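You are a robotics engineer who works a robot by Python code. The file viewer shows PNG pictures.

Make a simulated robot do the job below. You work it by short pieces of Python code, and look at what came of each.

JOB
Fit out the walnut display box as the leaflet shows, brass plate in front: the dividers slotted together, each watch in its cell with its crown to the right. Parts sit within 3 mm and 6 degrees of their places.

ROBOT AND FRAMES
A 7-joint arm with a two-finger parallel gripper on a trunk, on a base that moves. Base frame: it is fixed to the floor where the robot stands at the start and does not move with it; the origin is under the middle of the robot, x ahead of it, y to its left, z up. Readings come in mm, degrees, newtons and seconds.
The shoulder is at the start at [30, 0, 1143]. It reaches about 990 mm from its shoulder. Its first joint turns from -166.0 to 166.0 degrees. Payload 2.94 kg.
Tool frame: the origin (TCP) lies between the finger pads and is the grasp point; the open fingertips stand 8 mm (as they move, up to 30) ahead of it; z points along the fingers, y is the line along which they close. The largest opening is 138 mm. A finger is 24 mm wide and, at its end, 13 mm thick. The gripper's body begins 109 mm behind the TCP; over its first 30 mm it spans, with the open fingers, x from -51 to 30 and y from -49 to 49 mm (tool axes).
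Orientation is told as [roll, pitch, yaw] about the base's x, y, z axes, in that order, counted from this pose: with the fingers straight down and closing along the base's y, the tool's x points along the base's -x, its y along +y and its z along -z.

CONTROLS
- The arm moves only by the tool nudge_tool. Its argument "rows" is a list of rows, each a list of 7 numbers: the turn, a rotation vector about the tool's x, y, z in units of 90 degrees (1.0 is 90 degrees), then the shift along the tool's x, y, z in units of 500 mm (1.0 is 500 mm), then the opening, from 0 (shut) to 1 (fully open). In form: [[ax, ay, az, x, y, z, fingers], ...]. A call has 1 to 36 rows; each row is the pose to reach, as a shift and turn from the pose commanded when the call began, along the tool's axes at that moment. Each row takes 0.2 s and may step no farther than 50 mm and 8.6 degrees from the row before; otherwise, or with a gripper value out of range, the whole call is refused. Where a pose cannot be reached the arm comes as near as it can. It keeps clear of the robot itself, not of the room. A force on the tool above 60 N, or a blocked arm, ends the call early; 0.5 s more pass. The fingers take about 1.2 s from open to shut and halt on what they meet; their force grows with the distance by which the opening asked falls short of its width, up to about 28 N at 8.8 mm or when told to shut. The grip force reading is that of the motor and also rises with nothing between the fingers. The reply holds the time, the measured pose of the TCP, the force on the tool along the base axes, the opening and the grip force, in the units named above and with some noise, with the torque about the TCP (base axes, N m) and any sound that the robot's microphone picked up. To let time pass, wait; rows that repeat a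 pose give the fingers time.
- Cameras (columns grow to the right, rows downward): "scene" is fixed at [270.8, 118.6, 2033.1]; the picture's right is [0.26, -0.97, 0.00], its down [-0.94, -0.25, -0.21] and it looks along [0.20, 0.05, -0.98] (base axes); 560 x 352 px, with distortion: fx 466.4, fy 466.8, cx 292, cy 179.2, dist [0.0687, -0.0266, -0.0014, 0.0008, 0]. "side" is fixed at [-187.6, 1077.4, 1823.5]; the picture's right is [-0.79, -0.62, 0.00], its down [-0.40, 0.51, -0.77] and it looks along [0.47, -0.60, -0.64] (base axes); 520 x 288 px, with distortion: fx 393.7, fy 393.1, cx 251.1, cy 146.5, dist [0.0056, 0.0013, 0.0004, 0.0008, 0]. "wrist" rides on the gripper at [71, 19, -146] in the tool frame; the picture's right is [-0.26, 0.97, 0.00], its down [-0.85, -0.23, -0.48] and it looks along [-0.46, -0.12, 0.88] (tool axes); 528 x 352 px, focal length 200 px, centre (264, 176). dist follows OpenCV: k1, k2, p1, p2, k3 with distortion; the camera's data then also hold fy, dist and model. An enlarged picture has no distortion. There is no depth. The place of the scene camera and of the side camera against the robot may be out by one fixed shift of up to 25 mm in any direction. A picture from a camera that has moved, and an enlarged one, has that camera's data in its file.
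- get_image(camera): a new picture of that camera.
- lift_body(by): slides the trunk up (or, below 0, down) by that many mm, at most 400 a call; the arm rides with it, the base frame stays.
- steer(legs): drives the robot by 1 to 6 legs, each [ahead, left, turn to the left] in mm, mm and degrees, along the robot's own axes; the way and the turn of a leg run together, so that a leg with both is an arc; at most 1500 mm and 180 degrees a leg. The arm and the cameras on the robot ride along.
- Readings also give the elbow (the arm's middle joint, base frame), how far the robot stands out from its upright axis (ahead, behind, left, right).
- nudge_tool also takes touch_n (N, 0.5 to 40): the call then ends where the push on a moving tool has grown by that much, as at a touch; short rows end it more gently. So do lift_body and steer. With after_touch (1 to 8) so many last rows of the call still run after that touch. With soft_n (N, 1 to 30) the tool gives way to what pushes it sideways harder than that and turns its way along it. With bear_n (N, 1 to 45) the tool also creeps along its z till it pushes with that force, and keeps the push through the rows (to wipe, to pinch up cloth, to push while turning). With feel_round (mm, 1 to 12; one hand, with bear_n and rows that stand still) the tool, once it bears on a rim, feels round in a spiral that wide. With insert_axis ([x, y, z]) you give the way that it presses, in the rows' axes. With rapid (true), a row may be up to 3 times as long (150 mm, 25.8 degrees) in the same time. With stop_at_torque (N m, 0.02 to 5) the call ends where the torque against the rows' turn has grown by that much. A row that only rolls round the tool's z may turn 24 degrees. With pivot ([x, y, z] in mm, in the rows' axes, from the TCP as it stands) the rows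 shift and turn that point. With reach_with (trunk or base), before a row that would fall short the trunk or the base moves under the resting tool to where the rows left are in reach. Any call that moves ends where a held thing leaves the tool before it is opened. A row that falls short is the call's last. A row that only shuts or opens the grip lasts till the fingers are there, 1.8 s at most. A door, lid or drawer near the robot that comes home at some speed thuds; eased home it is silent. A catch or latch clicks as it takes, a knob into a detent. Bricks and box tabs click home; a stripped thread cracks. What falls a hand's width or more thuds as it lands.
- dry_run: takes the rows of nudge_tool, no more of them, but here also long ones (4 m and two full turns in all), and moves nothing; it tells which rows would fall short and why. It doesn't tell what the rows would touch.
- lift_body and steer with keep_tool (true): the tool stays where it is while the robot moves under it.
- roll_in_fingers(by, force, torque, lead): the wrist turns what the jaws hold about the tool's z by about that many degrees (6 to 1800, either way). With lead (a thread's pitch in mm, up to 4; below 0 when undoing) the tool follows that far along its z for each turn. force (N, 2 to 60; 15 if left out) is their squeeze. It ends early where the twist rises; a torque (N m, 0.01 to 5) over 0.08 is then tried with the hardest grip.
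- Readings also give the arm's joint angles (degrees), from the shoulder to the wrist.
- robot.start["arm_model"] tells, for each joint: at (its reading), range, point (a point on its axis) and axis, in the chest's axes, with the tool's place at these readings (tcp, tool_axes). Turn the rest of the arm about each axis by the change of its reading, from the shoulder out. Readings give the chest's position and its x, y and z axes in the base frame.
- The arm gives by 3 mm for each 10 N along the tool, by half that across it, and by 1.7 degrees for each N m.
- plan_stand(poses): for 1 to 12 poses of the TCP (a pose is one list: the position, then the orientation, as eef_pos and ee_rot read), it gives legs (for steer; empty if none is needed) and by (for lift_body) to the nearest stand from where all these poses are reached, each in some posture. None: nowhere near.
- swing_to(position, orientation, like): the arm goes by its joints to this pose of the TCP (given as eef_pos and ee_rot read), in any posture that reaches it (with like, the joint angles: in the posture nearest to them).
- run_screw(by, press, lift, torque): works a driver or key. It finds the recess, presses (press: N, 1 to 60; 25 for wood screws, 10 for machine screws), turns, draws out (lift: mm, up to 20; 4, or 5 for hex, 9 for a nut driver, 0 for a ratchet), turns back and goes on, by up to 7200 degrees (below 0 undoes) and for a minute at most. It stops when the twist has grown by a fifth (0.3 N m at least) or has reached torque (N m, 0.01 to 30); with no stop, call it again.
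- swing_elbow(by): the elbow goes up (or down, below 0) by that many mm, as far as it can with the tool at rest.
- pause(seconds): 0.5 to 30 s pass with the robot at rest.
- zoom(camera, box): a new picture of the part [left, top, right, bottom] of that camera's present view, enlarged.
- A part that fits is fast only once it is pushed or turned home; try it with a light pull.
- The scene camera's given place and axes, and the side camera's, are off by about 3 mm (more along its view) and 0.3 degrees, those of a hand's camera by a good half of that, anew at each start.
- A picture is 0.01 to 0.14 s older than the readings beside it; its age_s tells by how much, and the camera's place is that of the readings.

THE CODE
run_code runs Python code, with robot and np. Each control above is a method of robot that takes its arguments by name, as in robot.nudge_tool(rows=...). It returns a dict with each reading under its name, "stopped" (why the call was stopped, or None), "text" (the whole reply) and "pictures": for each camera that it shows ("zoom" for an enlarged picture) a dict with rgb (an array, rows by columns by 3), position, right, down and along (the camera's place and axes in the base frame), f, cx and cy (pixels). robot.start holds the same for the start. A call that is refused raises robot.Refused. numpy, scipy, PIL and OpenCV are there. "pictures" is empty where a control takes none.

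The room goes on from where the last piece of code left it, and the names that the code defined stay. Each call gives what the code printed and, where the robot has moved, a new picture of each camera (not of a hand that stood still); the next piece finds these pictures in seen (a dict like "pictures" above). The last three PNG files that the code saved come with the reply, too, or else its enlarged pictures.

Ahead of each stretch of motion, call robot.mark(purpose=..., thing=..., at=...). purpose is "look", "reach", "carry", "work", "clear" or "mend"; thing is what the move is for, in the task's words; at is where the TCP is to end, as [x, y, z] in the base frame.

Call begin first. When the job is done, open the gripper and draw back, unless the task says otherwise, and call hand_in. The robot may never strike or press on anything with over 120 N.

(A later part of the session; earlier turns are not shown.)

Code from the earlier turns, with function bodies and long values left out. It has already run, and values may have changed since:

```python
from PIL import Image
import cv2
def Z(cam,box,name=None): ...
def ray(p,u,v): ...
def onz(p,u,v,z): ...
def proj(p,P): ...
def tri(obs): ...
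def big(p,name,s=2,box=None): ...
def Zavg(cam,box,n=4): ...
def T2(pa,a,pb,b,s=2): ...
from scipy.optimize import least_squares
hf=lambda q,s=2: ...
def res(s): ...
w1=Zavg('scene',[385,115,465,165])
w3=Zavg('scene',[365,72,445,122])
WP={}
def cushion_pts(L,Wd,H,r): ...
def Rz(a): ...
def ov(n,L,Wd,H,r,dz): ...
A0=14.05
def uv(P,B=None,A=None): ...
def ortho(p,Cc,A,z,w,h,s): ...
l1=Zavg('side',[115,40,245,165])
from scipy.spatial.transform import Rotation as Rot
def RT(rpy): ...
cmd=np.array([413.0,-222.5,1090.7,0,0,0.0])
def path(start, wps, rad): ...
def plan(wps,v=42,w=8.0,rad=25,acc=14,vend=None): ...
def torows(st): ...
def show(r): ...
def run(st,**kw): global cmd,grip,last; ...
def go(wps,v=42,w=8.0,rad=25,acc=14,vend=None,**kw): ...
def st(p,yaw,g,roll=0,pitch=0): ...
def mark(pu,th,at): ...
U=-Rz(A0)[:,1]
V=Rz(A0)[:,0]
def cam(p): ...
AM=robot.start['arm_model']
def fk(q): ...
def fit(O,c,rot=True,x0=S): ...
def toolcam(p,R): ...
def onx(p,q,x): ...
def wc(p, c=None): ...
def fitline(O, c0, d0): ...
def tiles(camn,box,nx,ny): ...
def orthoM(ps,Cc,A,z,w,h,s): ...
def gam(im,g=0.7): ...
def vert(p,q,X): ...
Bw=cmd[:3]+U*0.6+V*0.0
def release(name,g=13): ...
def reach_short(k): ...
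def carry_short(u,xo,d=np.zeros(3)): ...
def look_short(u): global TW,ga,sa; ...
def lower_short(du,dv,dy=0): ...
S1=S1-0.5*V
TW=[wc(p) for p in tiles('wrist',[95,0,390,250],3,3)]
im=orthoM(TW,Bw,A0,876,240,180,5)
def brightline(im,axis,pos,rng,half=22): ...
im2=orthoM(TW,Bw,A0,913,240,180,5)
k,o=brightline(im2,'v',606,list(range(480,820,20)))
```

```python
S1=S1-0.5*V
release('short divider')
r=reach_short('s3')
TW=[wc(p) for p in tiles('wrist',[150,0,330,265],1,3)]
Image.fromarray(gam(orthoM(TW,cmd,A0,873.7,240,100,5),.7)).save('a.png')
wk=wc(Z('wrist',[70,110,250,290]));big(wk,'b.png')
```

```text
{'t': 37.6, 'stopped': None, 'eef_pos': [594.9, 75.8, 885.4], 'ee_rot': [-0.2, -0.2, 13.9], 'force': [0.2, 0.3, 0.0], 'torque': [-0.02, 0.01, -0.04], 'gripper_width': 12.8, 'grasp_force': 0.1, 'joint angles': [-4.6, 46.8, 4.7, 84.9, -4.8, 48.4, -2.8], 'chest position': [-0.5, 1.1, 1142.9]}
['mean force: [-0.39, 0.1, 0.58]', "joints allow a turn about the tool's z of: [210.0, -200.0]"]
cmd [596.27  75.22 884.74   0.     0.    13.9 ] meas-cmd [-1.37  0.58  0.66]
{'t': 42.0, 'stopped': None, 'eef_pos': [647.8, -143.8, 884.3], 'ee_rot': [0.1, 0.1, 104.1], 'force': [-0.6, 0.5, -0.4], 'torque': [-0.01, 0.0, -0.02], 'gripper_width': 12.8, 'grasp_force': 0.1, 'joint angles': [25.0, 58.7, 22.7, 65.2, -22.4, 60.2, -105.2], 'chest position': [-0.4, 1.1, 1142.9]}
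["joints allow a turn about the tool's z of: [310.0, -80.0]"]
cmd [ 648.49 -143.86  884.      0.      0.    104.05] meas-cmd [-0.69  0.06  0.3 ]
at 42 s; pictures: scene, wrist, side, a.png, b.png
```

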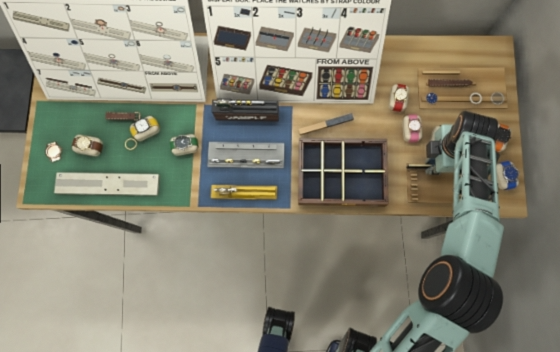

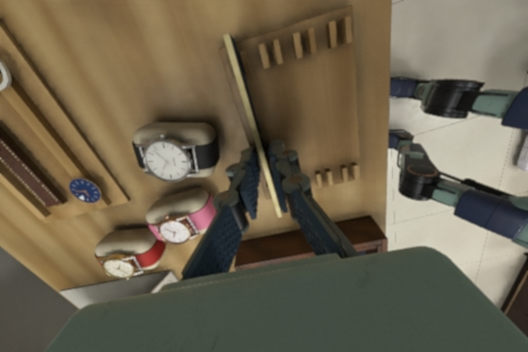

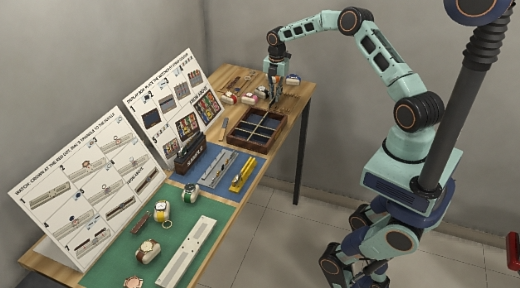

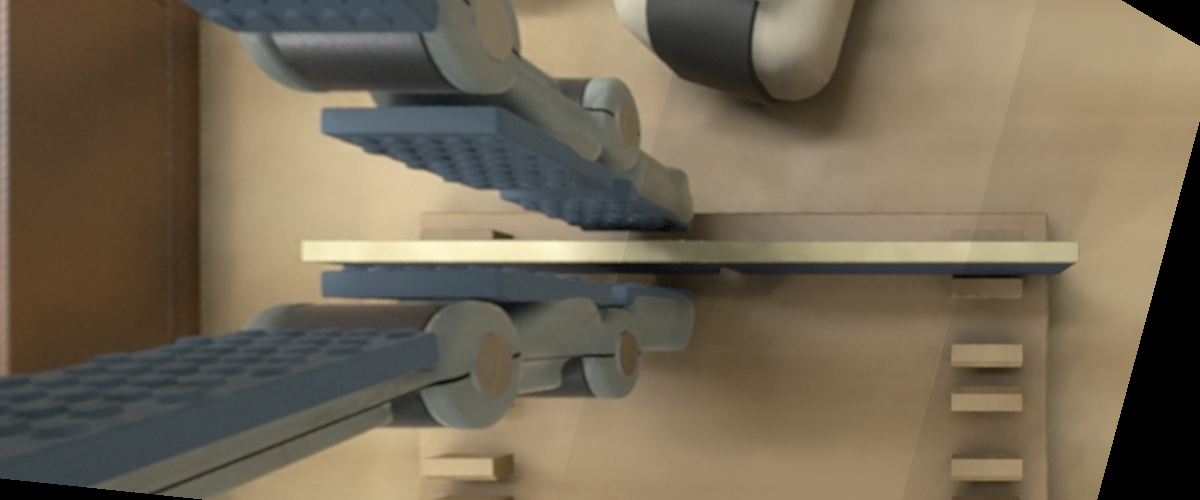

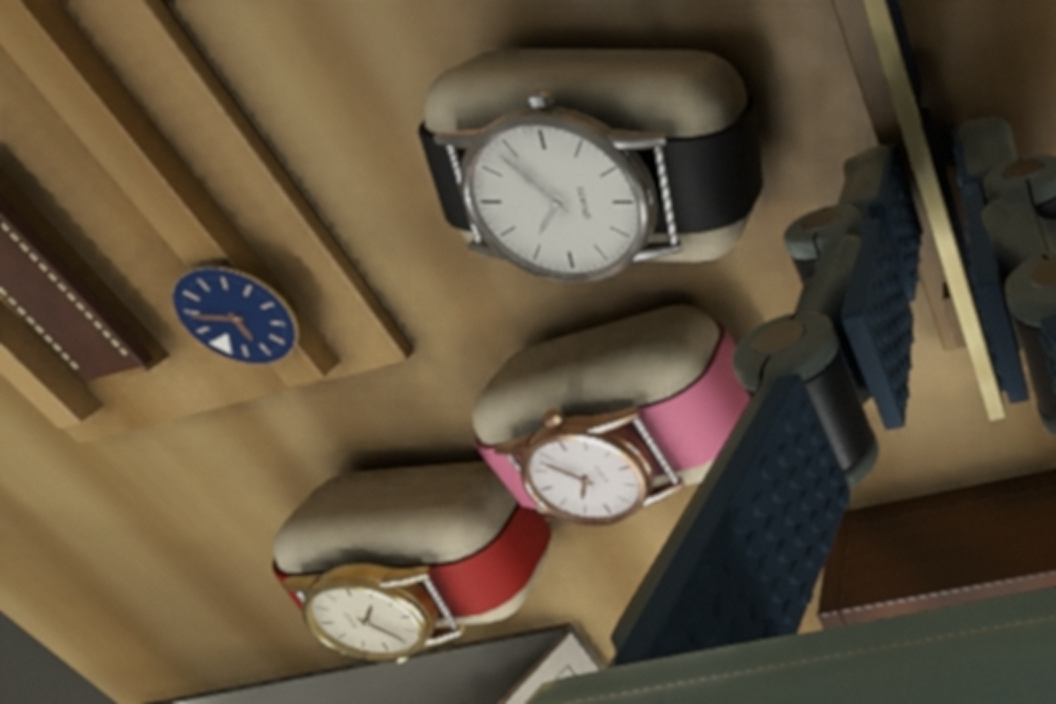

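```python
print(r['text'])
w1b=Zavg('scene',[372,98,452,148]); big(w1b,'a.png')
d3b=Zavg('side',[210,74,290,118]); big(d3b,'b.png')
s0=robot.start['pictures']['scene']['rgb'].astype(float);s1=seen['scene']['rgb'].astype(float)
Image.fromarray(cv2.resize(np.clip(np.abs(s0-s1)*3,0,255).astype(np.uint8),None,fx=2,fy=2)).save('c.png')
```

```text
t: 42.0
eef_pos: [647.8, -143.8, 884.3]
ee_rot: [0.1, 0.1, 104.1]
force: [-0.6, 0.5, -0.4]
torque: [-0.01, 0.0, -0.02]
gripper_width: 12.8
grasp_force: 0.1
joint angles: [25.0, 58.7, 22.7, 65.2, -22.4, 60.2, -105.2]
elbow: [330.0, -125.7, 1303.6]
joints allow a turn about the tool's z of: [310.0, -80.0]
trunk travel left (down, up): [-363.0, 90.0]
robot x, y, heading: [1.3, 1.1, -0.0]
stands out: [702.0, 283.0, 283.0, 283.0]
chest position: [-0.4, 1.1, 1142.9]
chest axes: [[1.0, 0.0, -0.0001], [0.0, 1.0, 0.0], [0.0001, 0.0, 1.0]]
at 42 s; pictures: a.png, b.png, c.png
```

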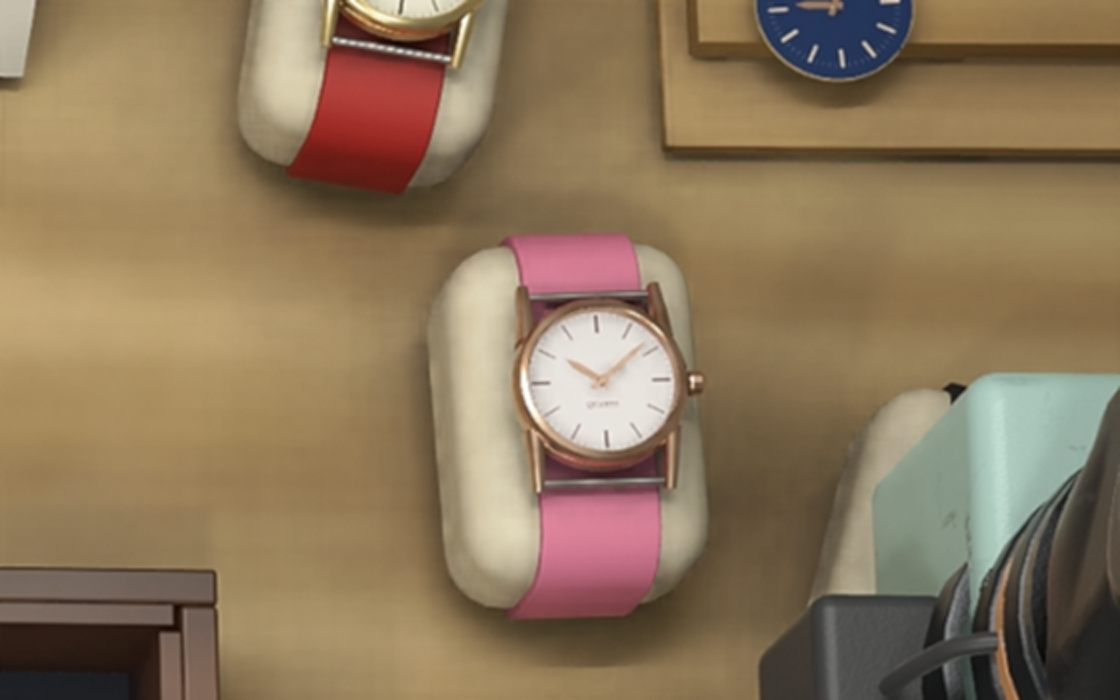

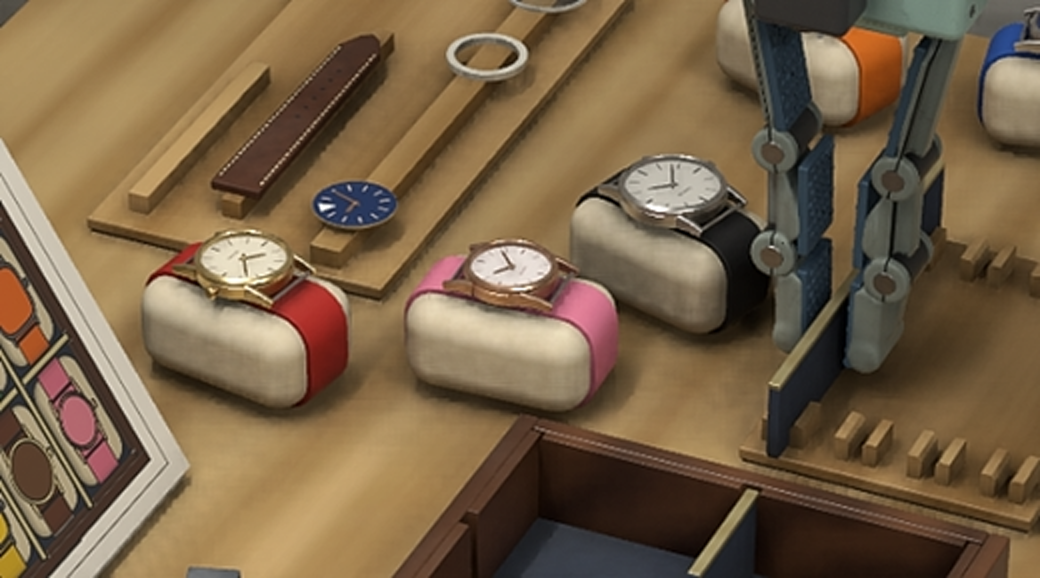

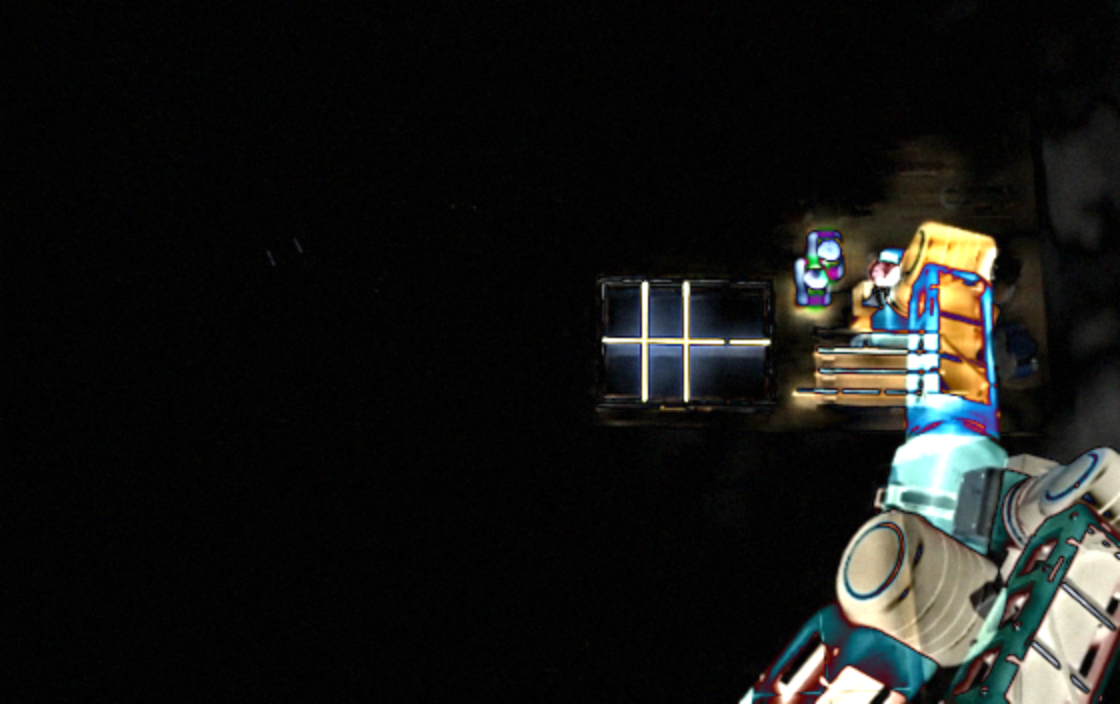

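```python
print('black by wrist+scene',tri([(wk,*hf((557,202))),(dict(w1,position=w1['position']+S1),*hf((813,304)))]),WP['black'][0]+S1)
print('red by wrist+scene',tri([(wk,*hf((367,620))),(dict(w3,position=w3['position']+S1),*hf((507,308)))]),WP['red'][0]+S1)
r=carry_short(52.5,17.7,U*1.1+V*0.4);look_short(52.5)
```

```text
black by wrist+scene (array([ 726.19, -153.06,  884.02]), [0.66, 0.66]) [ 729.37 -151.85  884.79]
red by wrist+scene (array([812.81, -24.43, 883.05]), [0.5, 0.5]) [815.59 -23.12 884.65]
{'t': 42.7, 'stopped': None, 'eef_pos': [647.5, -143.6, 884.7], 'ee_rot': [0.1, 0.1, 104.1], 'force': [-0.3, -0.7, 0.6], 'torque': [-0.01, 0.01, -0.01], 'gripper_width': 4.1, 'grasp_force': 26.5, 'joint angles': [25.0, 58.6, 22.7, 65.3, -22.4, 60.2, -105.2], 'chest position': [-0.5, 1.1, 1142.9]}
['mean force: [-0.2, 0.12, -0.01]', "joints allow a turn about the tool's z of: [310.0, -80.0]"]
cmd [ 648.49 -143.86  884.      0.      0.    104.05] meas-cmd [-0.99  0.26  0.7 ]
{'t': 46.7, 'stopped': None, 'eef_pos': [606.3, 22.8, 923.8], 'ee_rot': [-0.1, -0.1, 14.1], 'force': [-0.1, 0.4, -0.5], 'torque': [0.03, -0.01, -0.02], 'gripper_width': 4.1, 'grasp_force': 26.1, 'joint angles': [0.8, 44.1, 4.9, 82.7, -4.4, 53.2, -8.8], 'chest position': [-0.5, 1.1, 1142.9]}
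["joints allow a turn about the tool's z of: [220.0, -190.0]"]
cmd [607.45  23.95 924.     0.     0.    14.05] meas-cmd [-1.15 -1.15 -0.2 ]
at 47 s; pictures: scene, wrist, side, a.png, b.png, c.png
```

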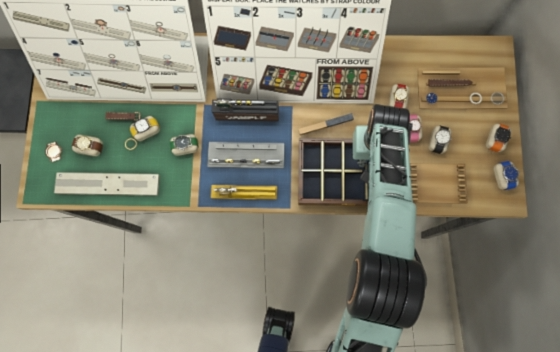

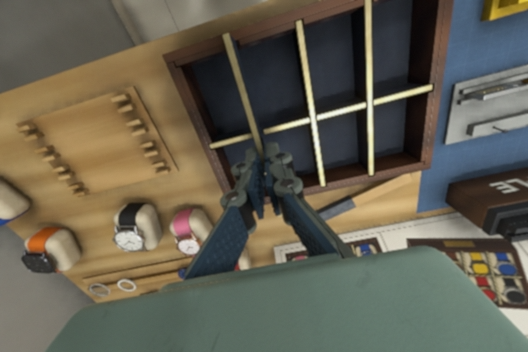

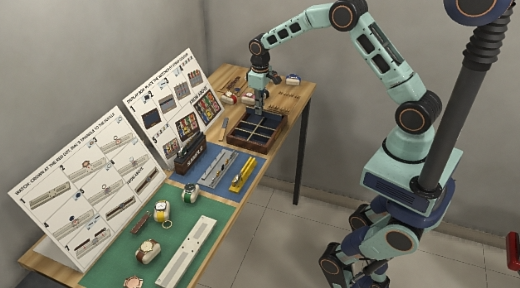

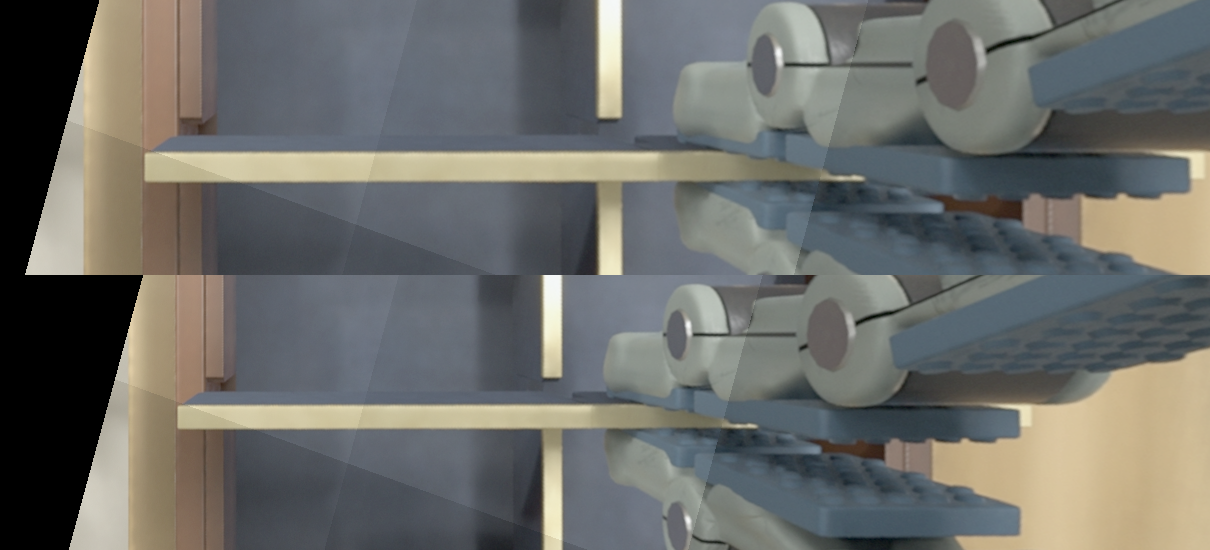

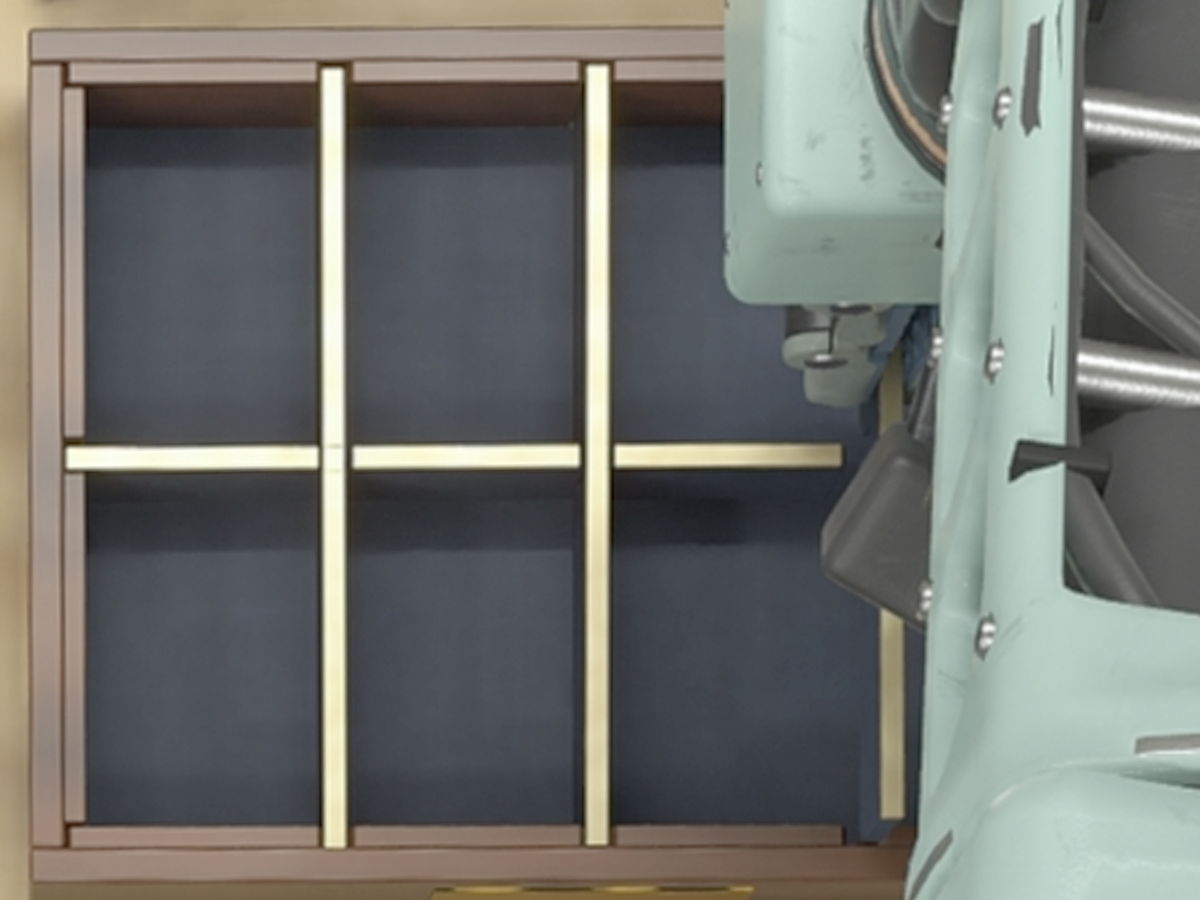

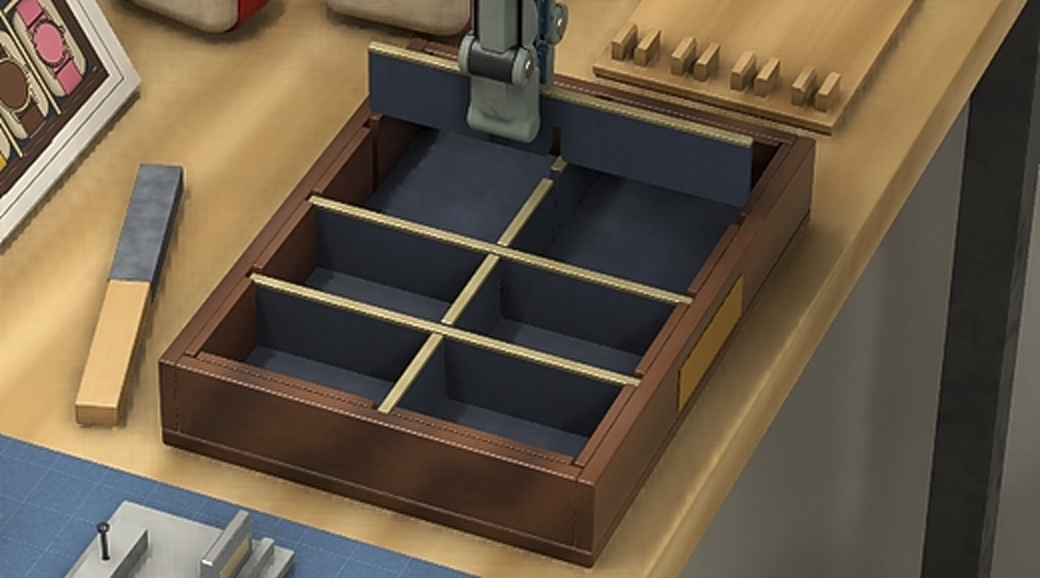

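```python
r=lower_short(-0.9,0.6,-0.1);look_short(52.5)
```

```text
{'t': 49.7, 'stopped': "stopped in row 11: the force on the tool changed by as much as was asked; the commanded pose now lies on the row's line, as far along as the tool got", 'eef_pos': [608.3, 24.4, 886.8], 'ee_rot': [-0.2, -0.1, 14.2], 'force': [-0.9, -0.1, 0.6], 'torque': [-0.03, 0.02, -0.02], 'gripper_width': 4.1, 'grasp_force': 26.0, 'joint angles': [0.5, 47.7, 4.6, 83.0, -4.7, 49.3, -8.6], 'chest position': [-0.5, 1.1, 1142.8]}
["joints allow a turn about the tool's z of: [220.0, -190.0]", "stopped in row 11: the force on the tool changed by as much as was asked; the commanded pose now lies on the row's line, as far along as the tool got"]
cmd [607.82  24.97 887.03   0.     0.    13.95] meas-cmd [ 0.48 -0.57 -0.23]
at 50 s; pictures: scene, wrist, side, a.png, b.png, c.png
```

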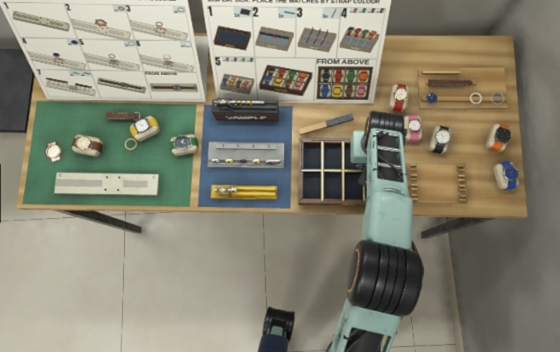

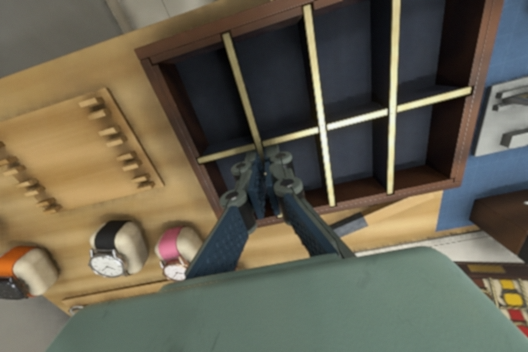

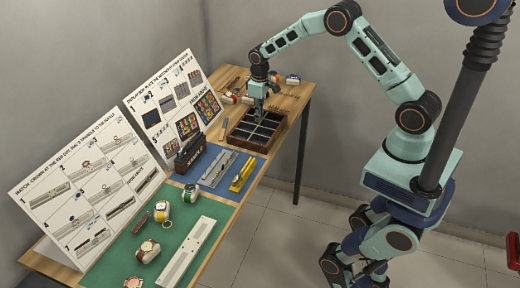

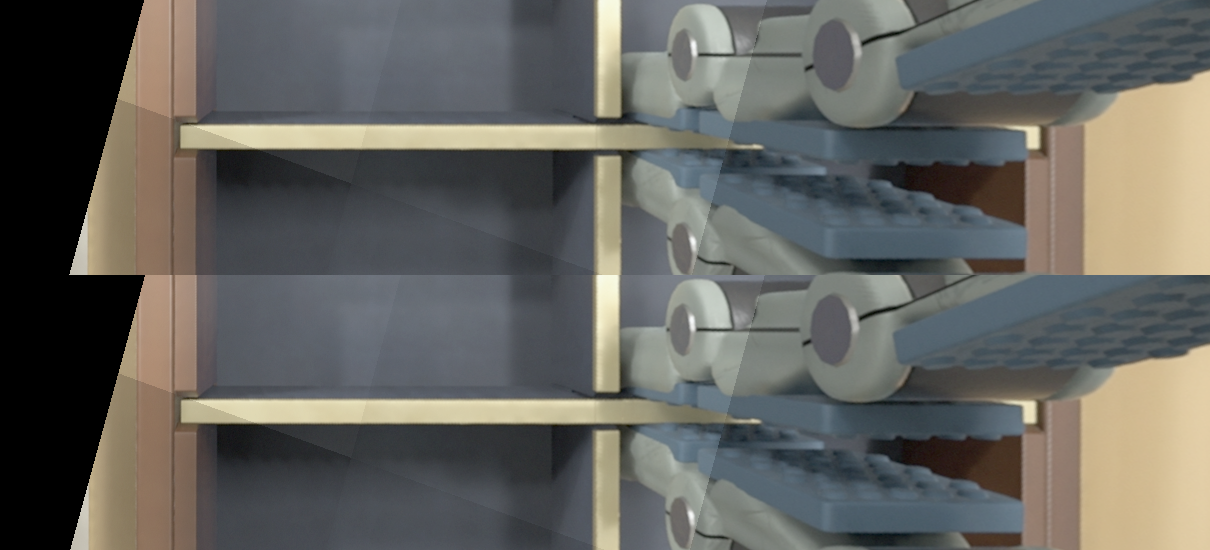

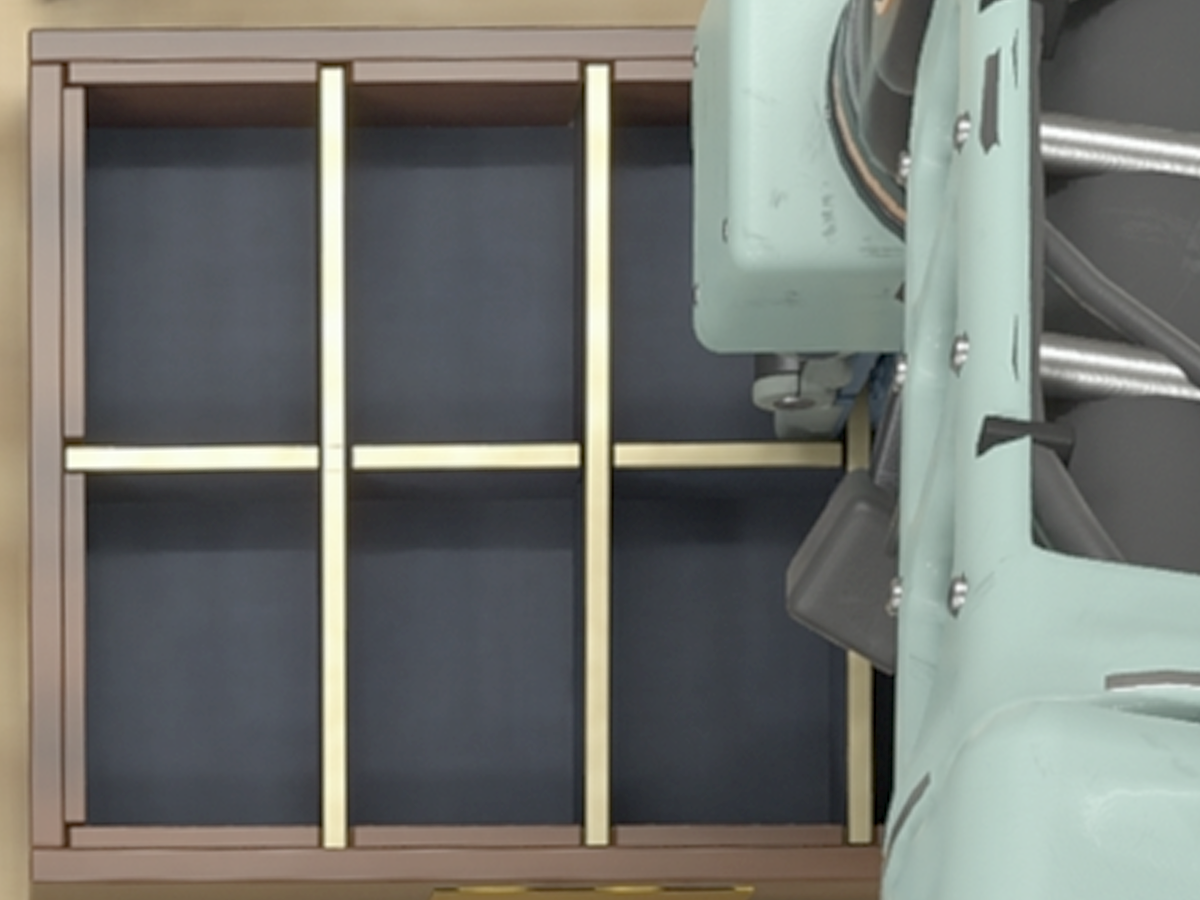

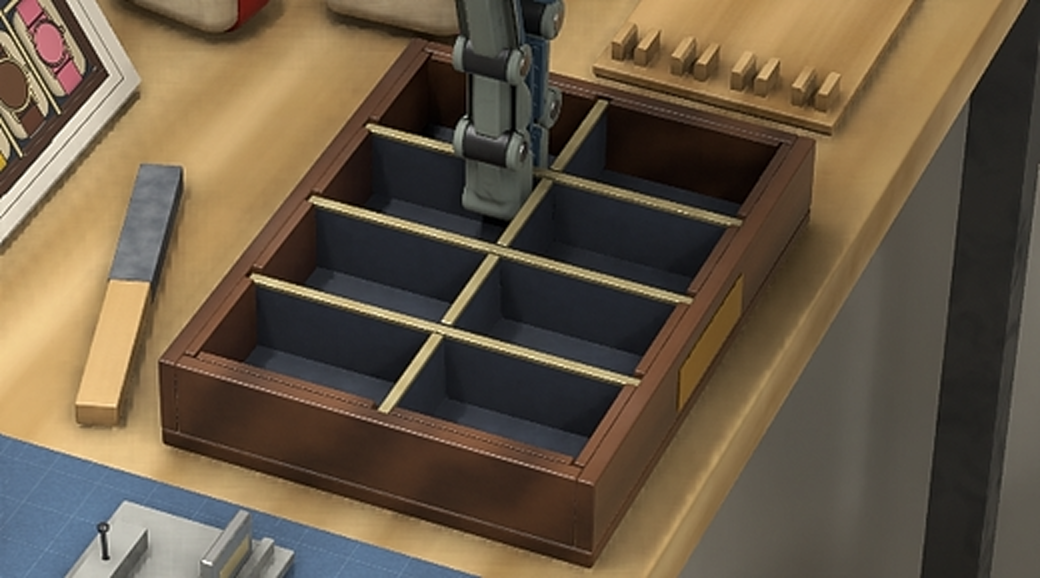

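```python
cmd[2]=886.0
t1=Z('side',[300,110,520,288]);big(t1,'a.png')
s0p=robot.start['pictures']['scene']
for n,q,z in[('edge',(300,211.5),832),('edge',(100,208.5),832),('leaf BR',(374,104),832),('leaf BL',(216,101.5),832),('sample L',(213,120),832),('sample R',(278,121),832)]:
    P=onz(s0p,*q,z);print(n,P+S1,uv(P),(P+S1)@V)
print('leaf top R',uv(onz(l1,*hf((561,36)),1050)),uv(onz(l1,*hf((561,36)),1070)),uv(onz(l1,*hf((724,323)),832)))
def ik(P,rpy,chest,q0):
    Rt=RT(rpy);lo,hi=np.array(AM['range']).T
    def res(q):
        p,R=fk(q);return np.r_[p+chest-P,Rot.from_matrix(R@Rt.T).as_rotvec()*300,0.002*q[2]]
    s=least_squares(res,np.clip(q0,lo+1,hi-1),bounds=(lo,hi));return s.x,np.abs(s.fun[:6]).max()
ch=np.array([212,110,1143.])
for n,P,y in[(n,WP[n][0]+S1,y) for n,y in[('red',5),('orange',-6),('blue',26),('brown',-85),('yellow',133),('green',-64)]]+[('FL',Bw-78.5*U-38*V+[0,0,30],14),('red cell',Bw-26*U+38*V+[0,0,30],-166)]:
    az=np.degrees(np.arctan2(P[1]-ch[1],P[0]-ch[0]-30));print(n,*ik(P,[0,0,y],ch,[-az,45,0,85,0,50,az-y]))
```

```text
edge [450.16 152.12 839.13] [-107.95 -103.12  832.  ] 473.6288607920542
edge [324.   651.5  839.13] [-623.02 -104.27  832.  ] 472.46925131185554
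leaf BR [786.87  33.87 839.13] [ 88.5  194.81 832.  ] 771.5544291133092
leaf BL [682.05 450.44 839.13] [-341.05  194.25  832.  ] 770.9982739861292
sample L [629.46 442.92 839.13] [-346.53  141.41  832.  ] 718.1551349013314
sample R [672.75 272.89 839.13] [-171.07  142.13  832.  ] 718.8779320346049
leaf top R [ 169.81  408.57 1050.  ] [ 135.24  385.39 1070.  ] [ 87.88 205.   832.  ]
red [ 13.06  49.45   0.    79.68  -0.    50.87 -18.06] 2.2737367544323206e-13
orange [ 37.41  63.18   0.    52.04  -0.    64.79 -31.41] 1.1368683772161603e-13
blue [ 45.41  54.13   0.    70.17  -0.    55.71 -71.42] 2.2737367544323206e-13
brown [-69.6   63.22   0.    52.55  -0.    64.23 154.59] 3.410605131648481e-13
yellow [-57.56  49.6    0.    79.87  -0.    50.54 -75.45] 6.488905261795199e-12
green [-51.93  37.    -0.   105.    -0.    38.01 115.92] 1.1368683772161603e-13
FL [ -5.84  12.54  -0.   144.34   0.    23.12  -8.17] 3.410605131648481e-13
red cell [  0.61  21.33  -0.   129.06   0.    29.62 165.38] 2.6697669446383415e-13
at 50 s; pictures: a.png
```

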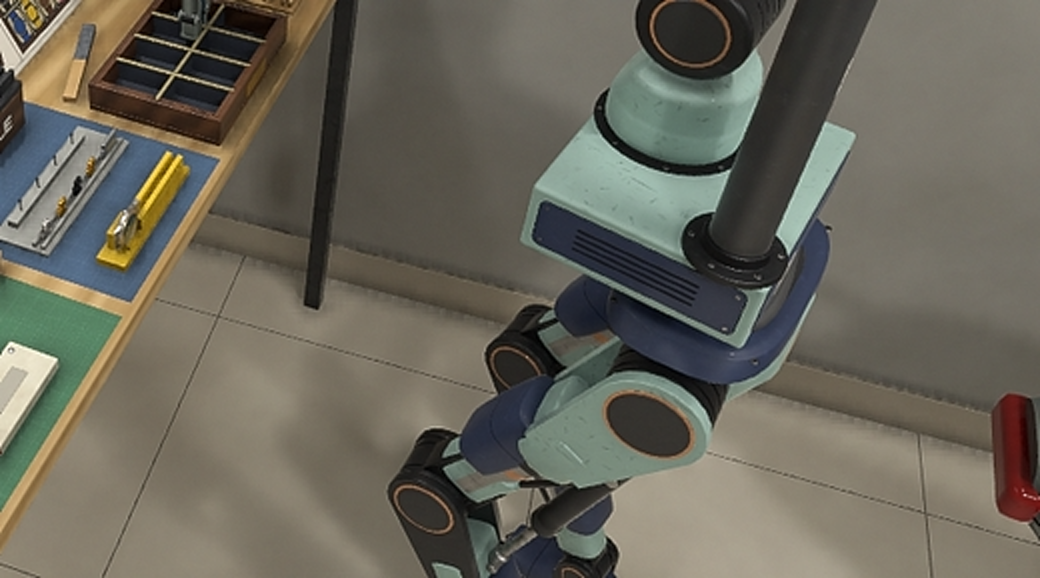

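```python
release('short divider')
p0=cmd.copy();mark('clear','short divider',[p0[0]+20,p0[1]-30,965])
r=go([st([*p0[:2],912],p0[5],13),st([*p0[:2],945],p0[5],30),st([p0[0]+20,p0[1]-30,965],A0,58)],rad=[0,25],acc=10)
TWa=[wc(p) for p in tiles('wrist',[150,0,500,200],3,2)]
mark('reach','black watch',cmd)
r=robot.steer(legs=[[195,110,0]],keep_tool=True);show(r);print(r['text'],cmd)
TW=[wc(p) for p in tiles('wrist',[150,0,500,200],3,2)]
Image.fromarray(gam(orthoM(TWa,Bw,A0,876.5,240,180,5),.6)).save('a.png')
Image.fromarray(gam(orthoM(TW,Bw,A0,876.5,240,180,5),.6)).save('b.png')
```

```text
{'t': 50.2, 'stopped': None, 'eef_pos': [608.1, 25.0, 885.2], 'ee_rot': [-0.2, -0.1, 14.2], 'force': [0.9, -0.1, 0.5], 'torque': [-0.01, 0.0, 0.03], 'gripper_width': 12.8, 'grasp_force': 0.1, 'joint angles': [0.5, 47.8, 4.6, 83.0, -4.7, 49.3, -8.6], 'chest position': [-0.5, 1.1, 1142.9]}
['mean force: [0.3, -0.06, 0.3]', "joints allow a turn about the tool's z of: [220.0, -190.0]"]
cmd [607.82  24.97 886.     0.     0.    13.95] meas-cmd [ 0.28  0.03 -0.8 ]
{'t': 51.8, 'stopped': None, 'eef_pos': [626.7, -5.7, 966.4], 'ee_rot': [-0.1, -0.1, 13.8], 'force': [-0.1, -0.8, 0.1], 'torque': [0.02, 0.0, -0.01], 'gripper_width': 57.5, 'grasp_force': 0.0, 'joint angles': [3.5, 43.9, 4.9, 75.4, -3.9, 60.7, -12.0], 'chest position': [-0.5, 1.0, 1142.9]}
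["joints allow a turn about the tool's z of: [210.0, -180.0]"]
cmd [627.82  -5.03 965.     0.     0.    14.05] meas-cmd [-1.12 -0.67  1.4 ]
{'t': 57.0, 'stopped': None, 'eef_pos': [625.6, -7.8, 965.0], 'ee_rot': [0.0, -0.1, 13.7], 'force': [0.3, -1.0, 0.6], 'torque': [0.01, 0.01, -0.01], 'gripper_width': 57.5, 'grasp_force': 0.0, 'joint angles': [19.0, 19.8, 3.4, 117.3, -1.8, 42.8, -28.4], 'chest position': [195.3, 109.3, 1142.4]}
t: 57.0
eef_pos: [625.6, -7.8, 965.0]
ee_rot: [0.0, -0.1, 13.7]
force: [0.3, -1.0, 0.6]
torque: [0.01, 0.01, -0.01]
gripper_width: 57.5
grasp_force: 0.0
joint angles: [19.0, 19.8, 3.4, 117.3, -1.8, 42.8, -28.4]
elbow: [370.8, 60.8, 1472.2]
trunk travel left (down, up): [-363.0, 91.0]
robot x, y, heading: [195.2, 106.7, -0.4]
stands out: [485.0, 283.0, 283.0, 283.0]
chest position: [195.3, 109.3, 1142.4]
chest axes: [[1.0, -0.0044, -0.0001], [0.0044, 1.0, -0.0001], [0.0001, 0.0001, 1.0]] [627.82  -5.03 965.     0.     0.    14.05]
at 57 s; pictures: scene, wrist, side, a.png, b.png
```

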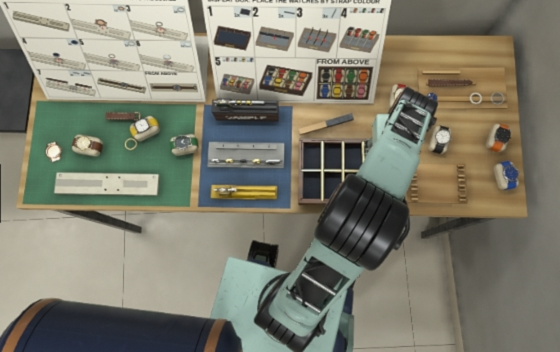

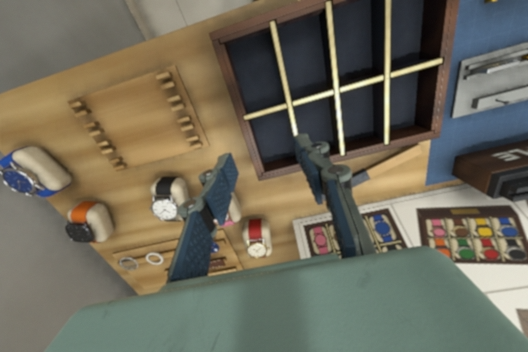

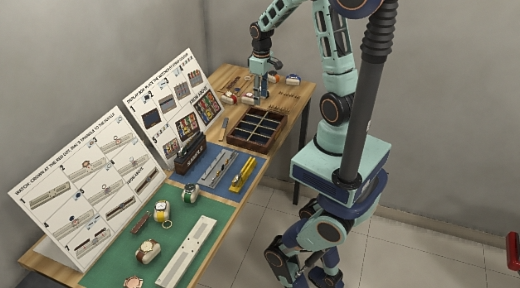

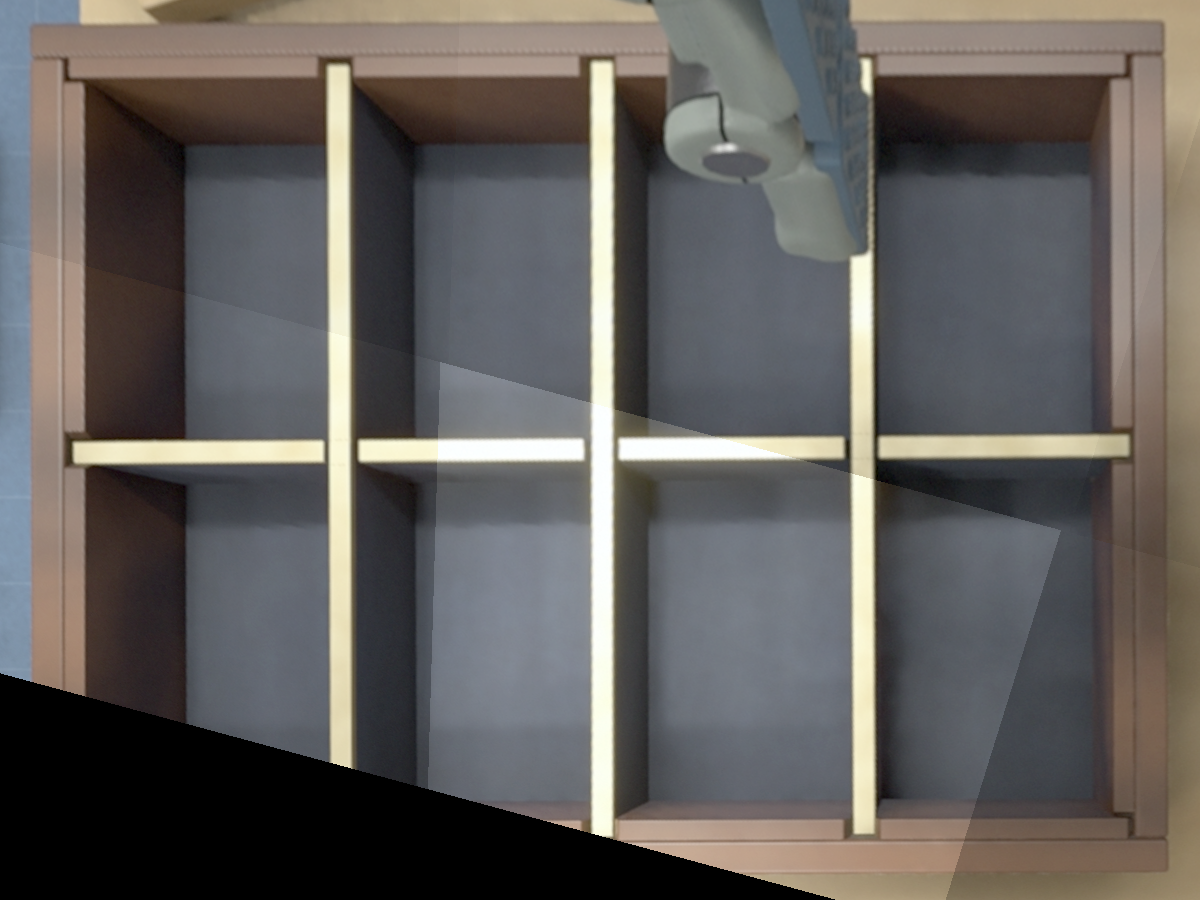

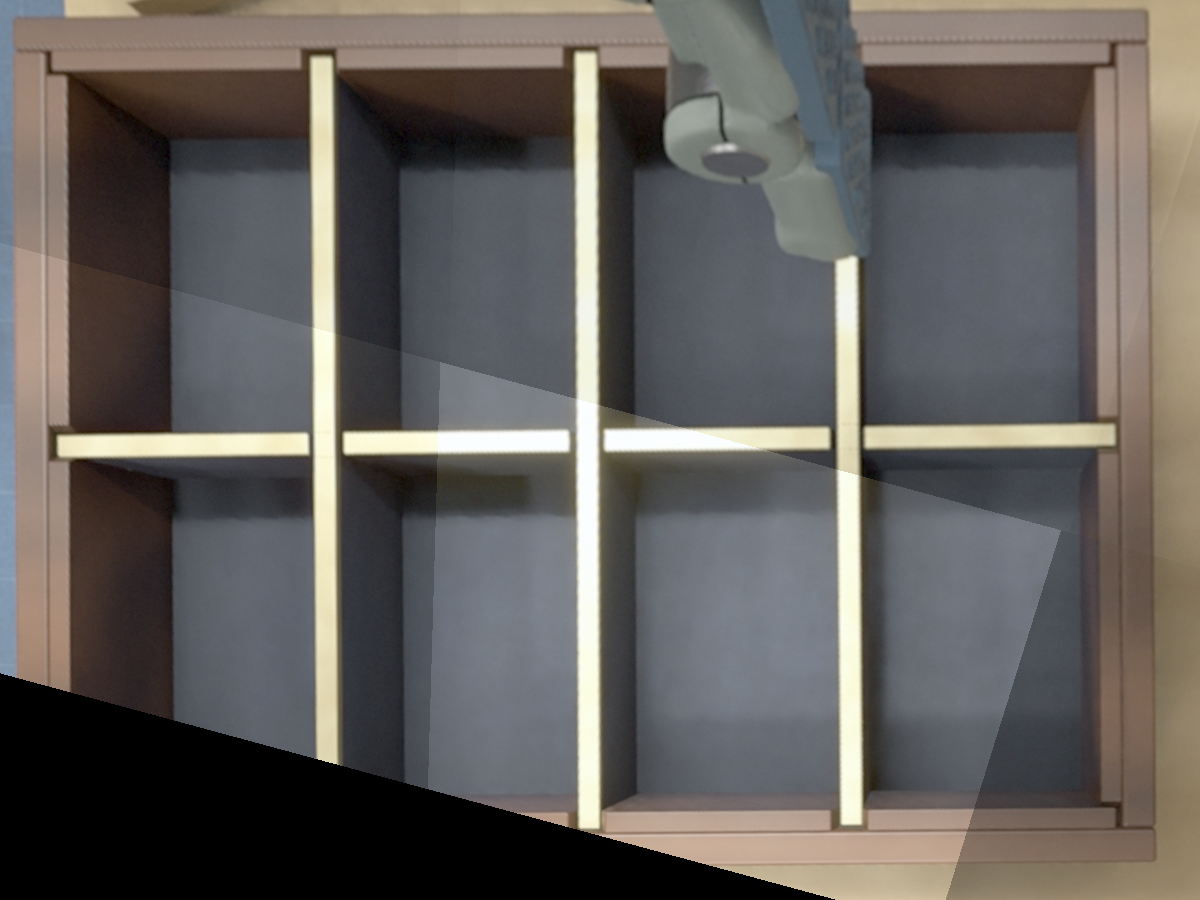

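```python
cmd[:3]+=3.0*U-1.9*V;cmd[5]-=0.22
def dial(p,c,h12,h6,h3,h9,z):
    P=[onz(p,*hf(h),z) for h in (h12,h6,h3,h9)];a=P[0]-P[1];b=P[2]-P[3]
    a12=np.degrees(np.arctan2(a[1],a[0]));a3=np.degrees(np.arctan2(b[1],b[0]))
    return np.mean(P,0),a12+((a3+90-a12+180)%360-180)/2
WP['pink']=dial(w1b,None,(596,324),(606,438),(661,380),(541,382),877.4);print(WP['pink'])
S2=np.array([5.0,7.6,6.0])
print('pink in black frame',Rz(1.2)@(WP['pink'][0]-WP['black'][0]))
def wview(c,A,z,size=80,s=6,camn='wrist',cross=True):
    base=wc(robot.start['pictures']['wrist']) if camn=='wrist' else robot.start['pictures'][camn]
    Wd,H={'wrist':(528,352),'scene':(560,352),'side':(520,288)}[camn]
    R=Rz(A);P=[np.array([c[0],c[1],z])+R@[a*size/2,b*size/2,0] for a in(-1,1) for b in(-1,1)]
    q=proj(base,P);box=[int(max(0,q[:,0].min()-1)),int(max(0,q[:,1].min()-1)),int(min(Wd,q[:,0].max()+2)),int(min(H,q[:,1].max()+2))]
    p=Zavg(camn,box,2);p=wc(p) if camn=='wrist' else p
    im=gam(orthoM([p],c,A,z,size,size,s),.7).copy();n=im.shape[0]
    if cross:
        for a,b in[((n//2,0),(n//2,n//2-110)),((n//2,n//2+110),(n//2,n)),((0,n//2),(n//2-130,n//2)),((n//2+130,n//2),(n,n//2))]: cv2.line(im,a,b,(255,0,255),1)
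        cv2.circle(im,(n//2,n//2),2,(255,0,255),-1)
    return im
ims=[wview(WP[n][0]+S2,WP[n][1],883.5) for n in['black','orange','red','blue']]
Image.fromarray(np.vstack([np.hstack(ims[:2]),np.hstack(ims[2:])])).save('a.png')
wb=Z('wrist',[180,110,360,230]);big(wb,'b.png')
```

```text
(array([730.55, -85.65, 877.4 ]), np.float64(16.425084391914414))
pink in black frame [ 7.14 75.05 -0.26]
at 57 s; pictures: a.png, b.png
```

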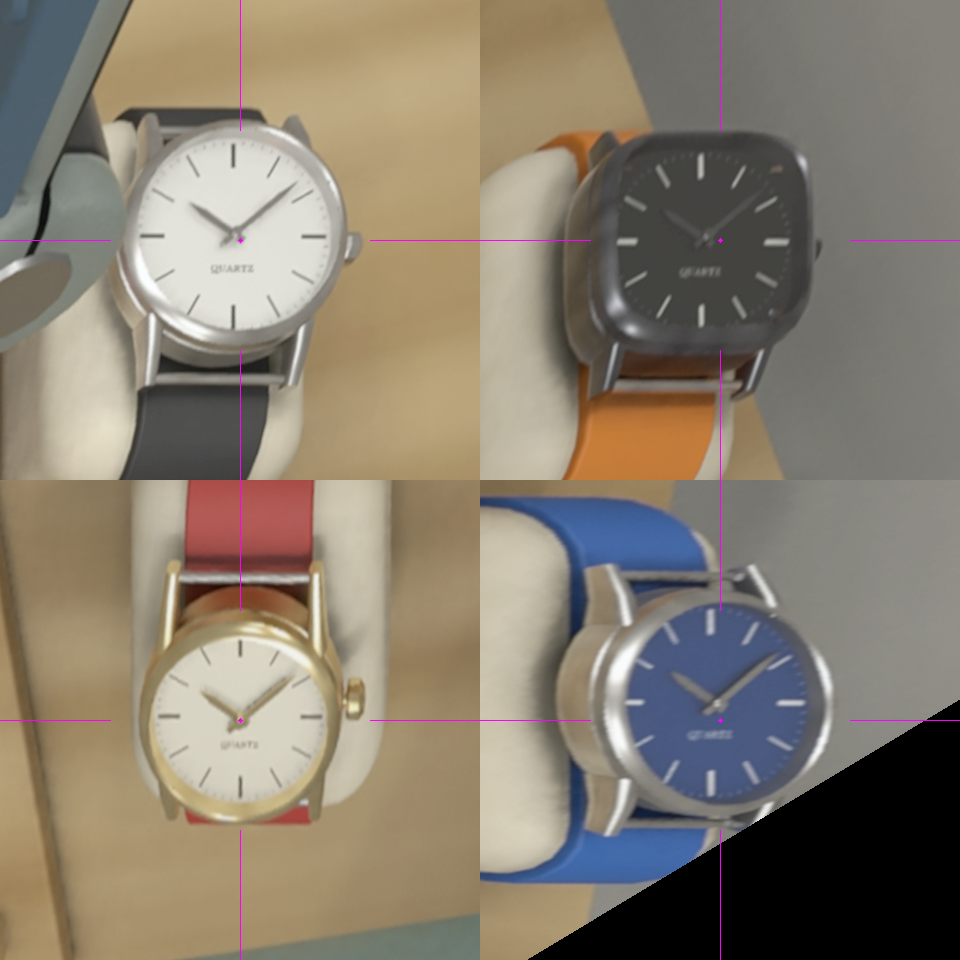

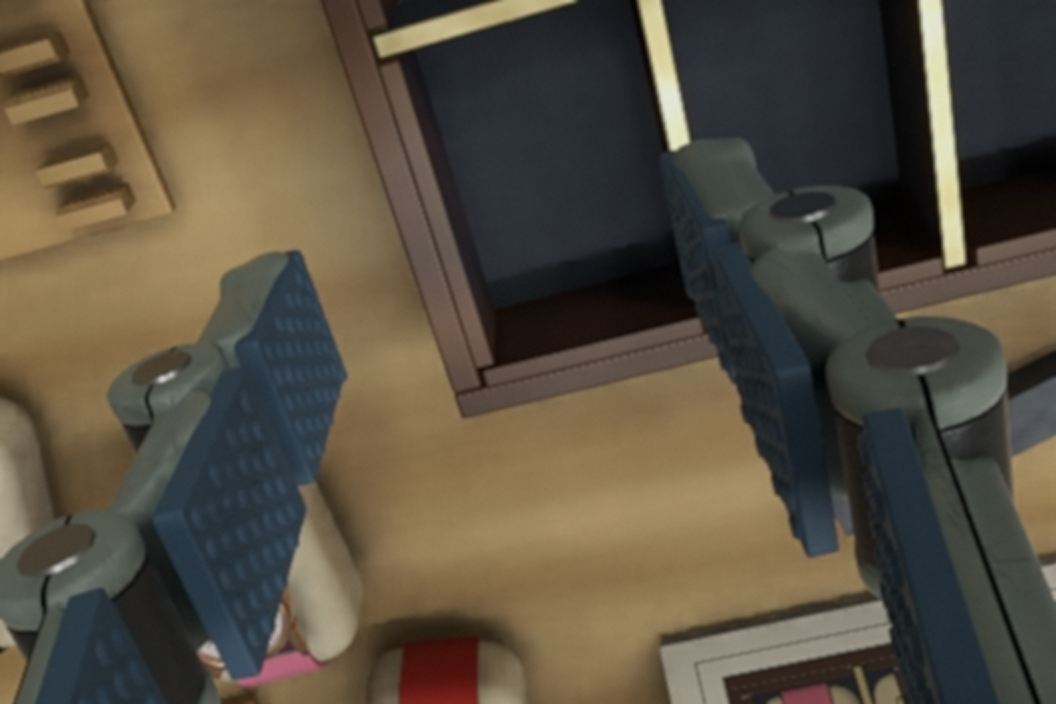

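```python
tb=wc(wb,'tool')
for q,x in[((299,250),12),((662,155),12),((347,378),-12),((161,366),13),((803,207),13)]: print(q,onx(tb,q,x))
GZ=887.5;OPEN=56
def reach_watch(n,c,yaw,z=GZ,zc=945,via=[]):
    mark('reach',n+' watch',[c[0],c[1],GZ]);p0=cmd.copy();w=[];rad=[]
    if p0[2]<930: w=[st([*p0[:2],p0[2]+14],p0[5],OPEN),st([*p0[:2],zc],p0[5],OPEN)];rad=[0,25]
    w+=via+[st([*c[:2],zc],yaw,OPEN),st([*c[:2],z],yaw,OPEN)];rad+=[60]*len(via)+[min(28,zc-z)]
    return go(w,rad=rad,acc=10,vend=4.5)
def look_grip(c):
    global gs
    a=wview(cmd,cmd[5],883.5,100,6)
    q=proj(robot.start['pictures']['side'],np.array([c[0],c[1],868])-S2+[3,0,0])[0]
    gs=Zavg('side',[int(q[0]-26),int(q[1]-15),int(q[0]+26),int(q[1]+14)],2)
    Image.fromarray(a).save('a.png');big(gs,'b.png')
c=WP['black'][0]+S2+[0.7,0.8,0]
r=reach_watch('black',c,WP['black'][1],zc=952);look_grip(c)
```

```text
(299, 250) [ 12.   -28.72  28.23]
(662, 155) [12.   29.81 28.69]
(347, 378) [-12.   -28.82  28.7 ]
(161, 366) [ 13.   -42.49  -6.64]
(803, 207) [13.   43.2  -7.08]
{'t': 59.4, 'stopped': None, 'eef_pos': [725.0, -152.8, 887.5], 'ee_rot': [-0.3, 0.0, -1.5], 'force': [-0.2, -0.7, 0.6], 'torque': [-0.02, 0.0, -0.03], 'gripper_width': 57.5, 'grasp_force': 0.0, 'joint angles': [26.2, 45.9, -1.5, 86.0, 1.1, 48.0, -26.9], 'chest position': [195.4, 109.2, 1142.4]}
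["joints allow a turn about the tool's z of: [230.0, -180.0]"]
cmd [ 727.55 -152.13  887.5     0.      0.     -1.24] meas-cmd [-2.55 -0.67  0.  ]
at 59 s; pictures: scene, wrist, side, a.png, b.png
```

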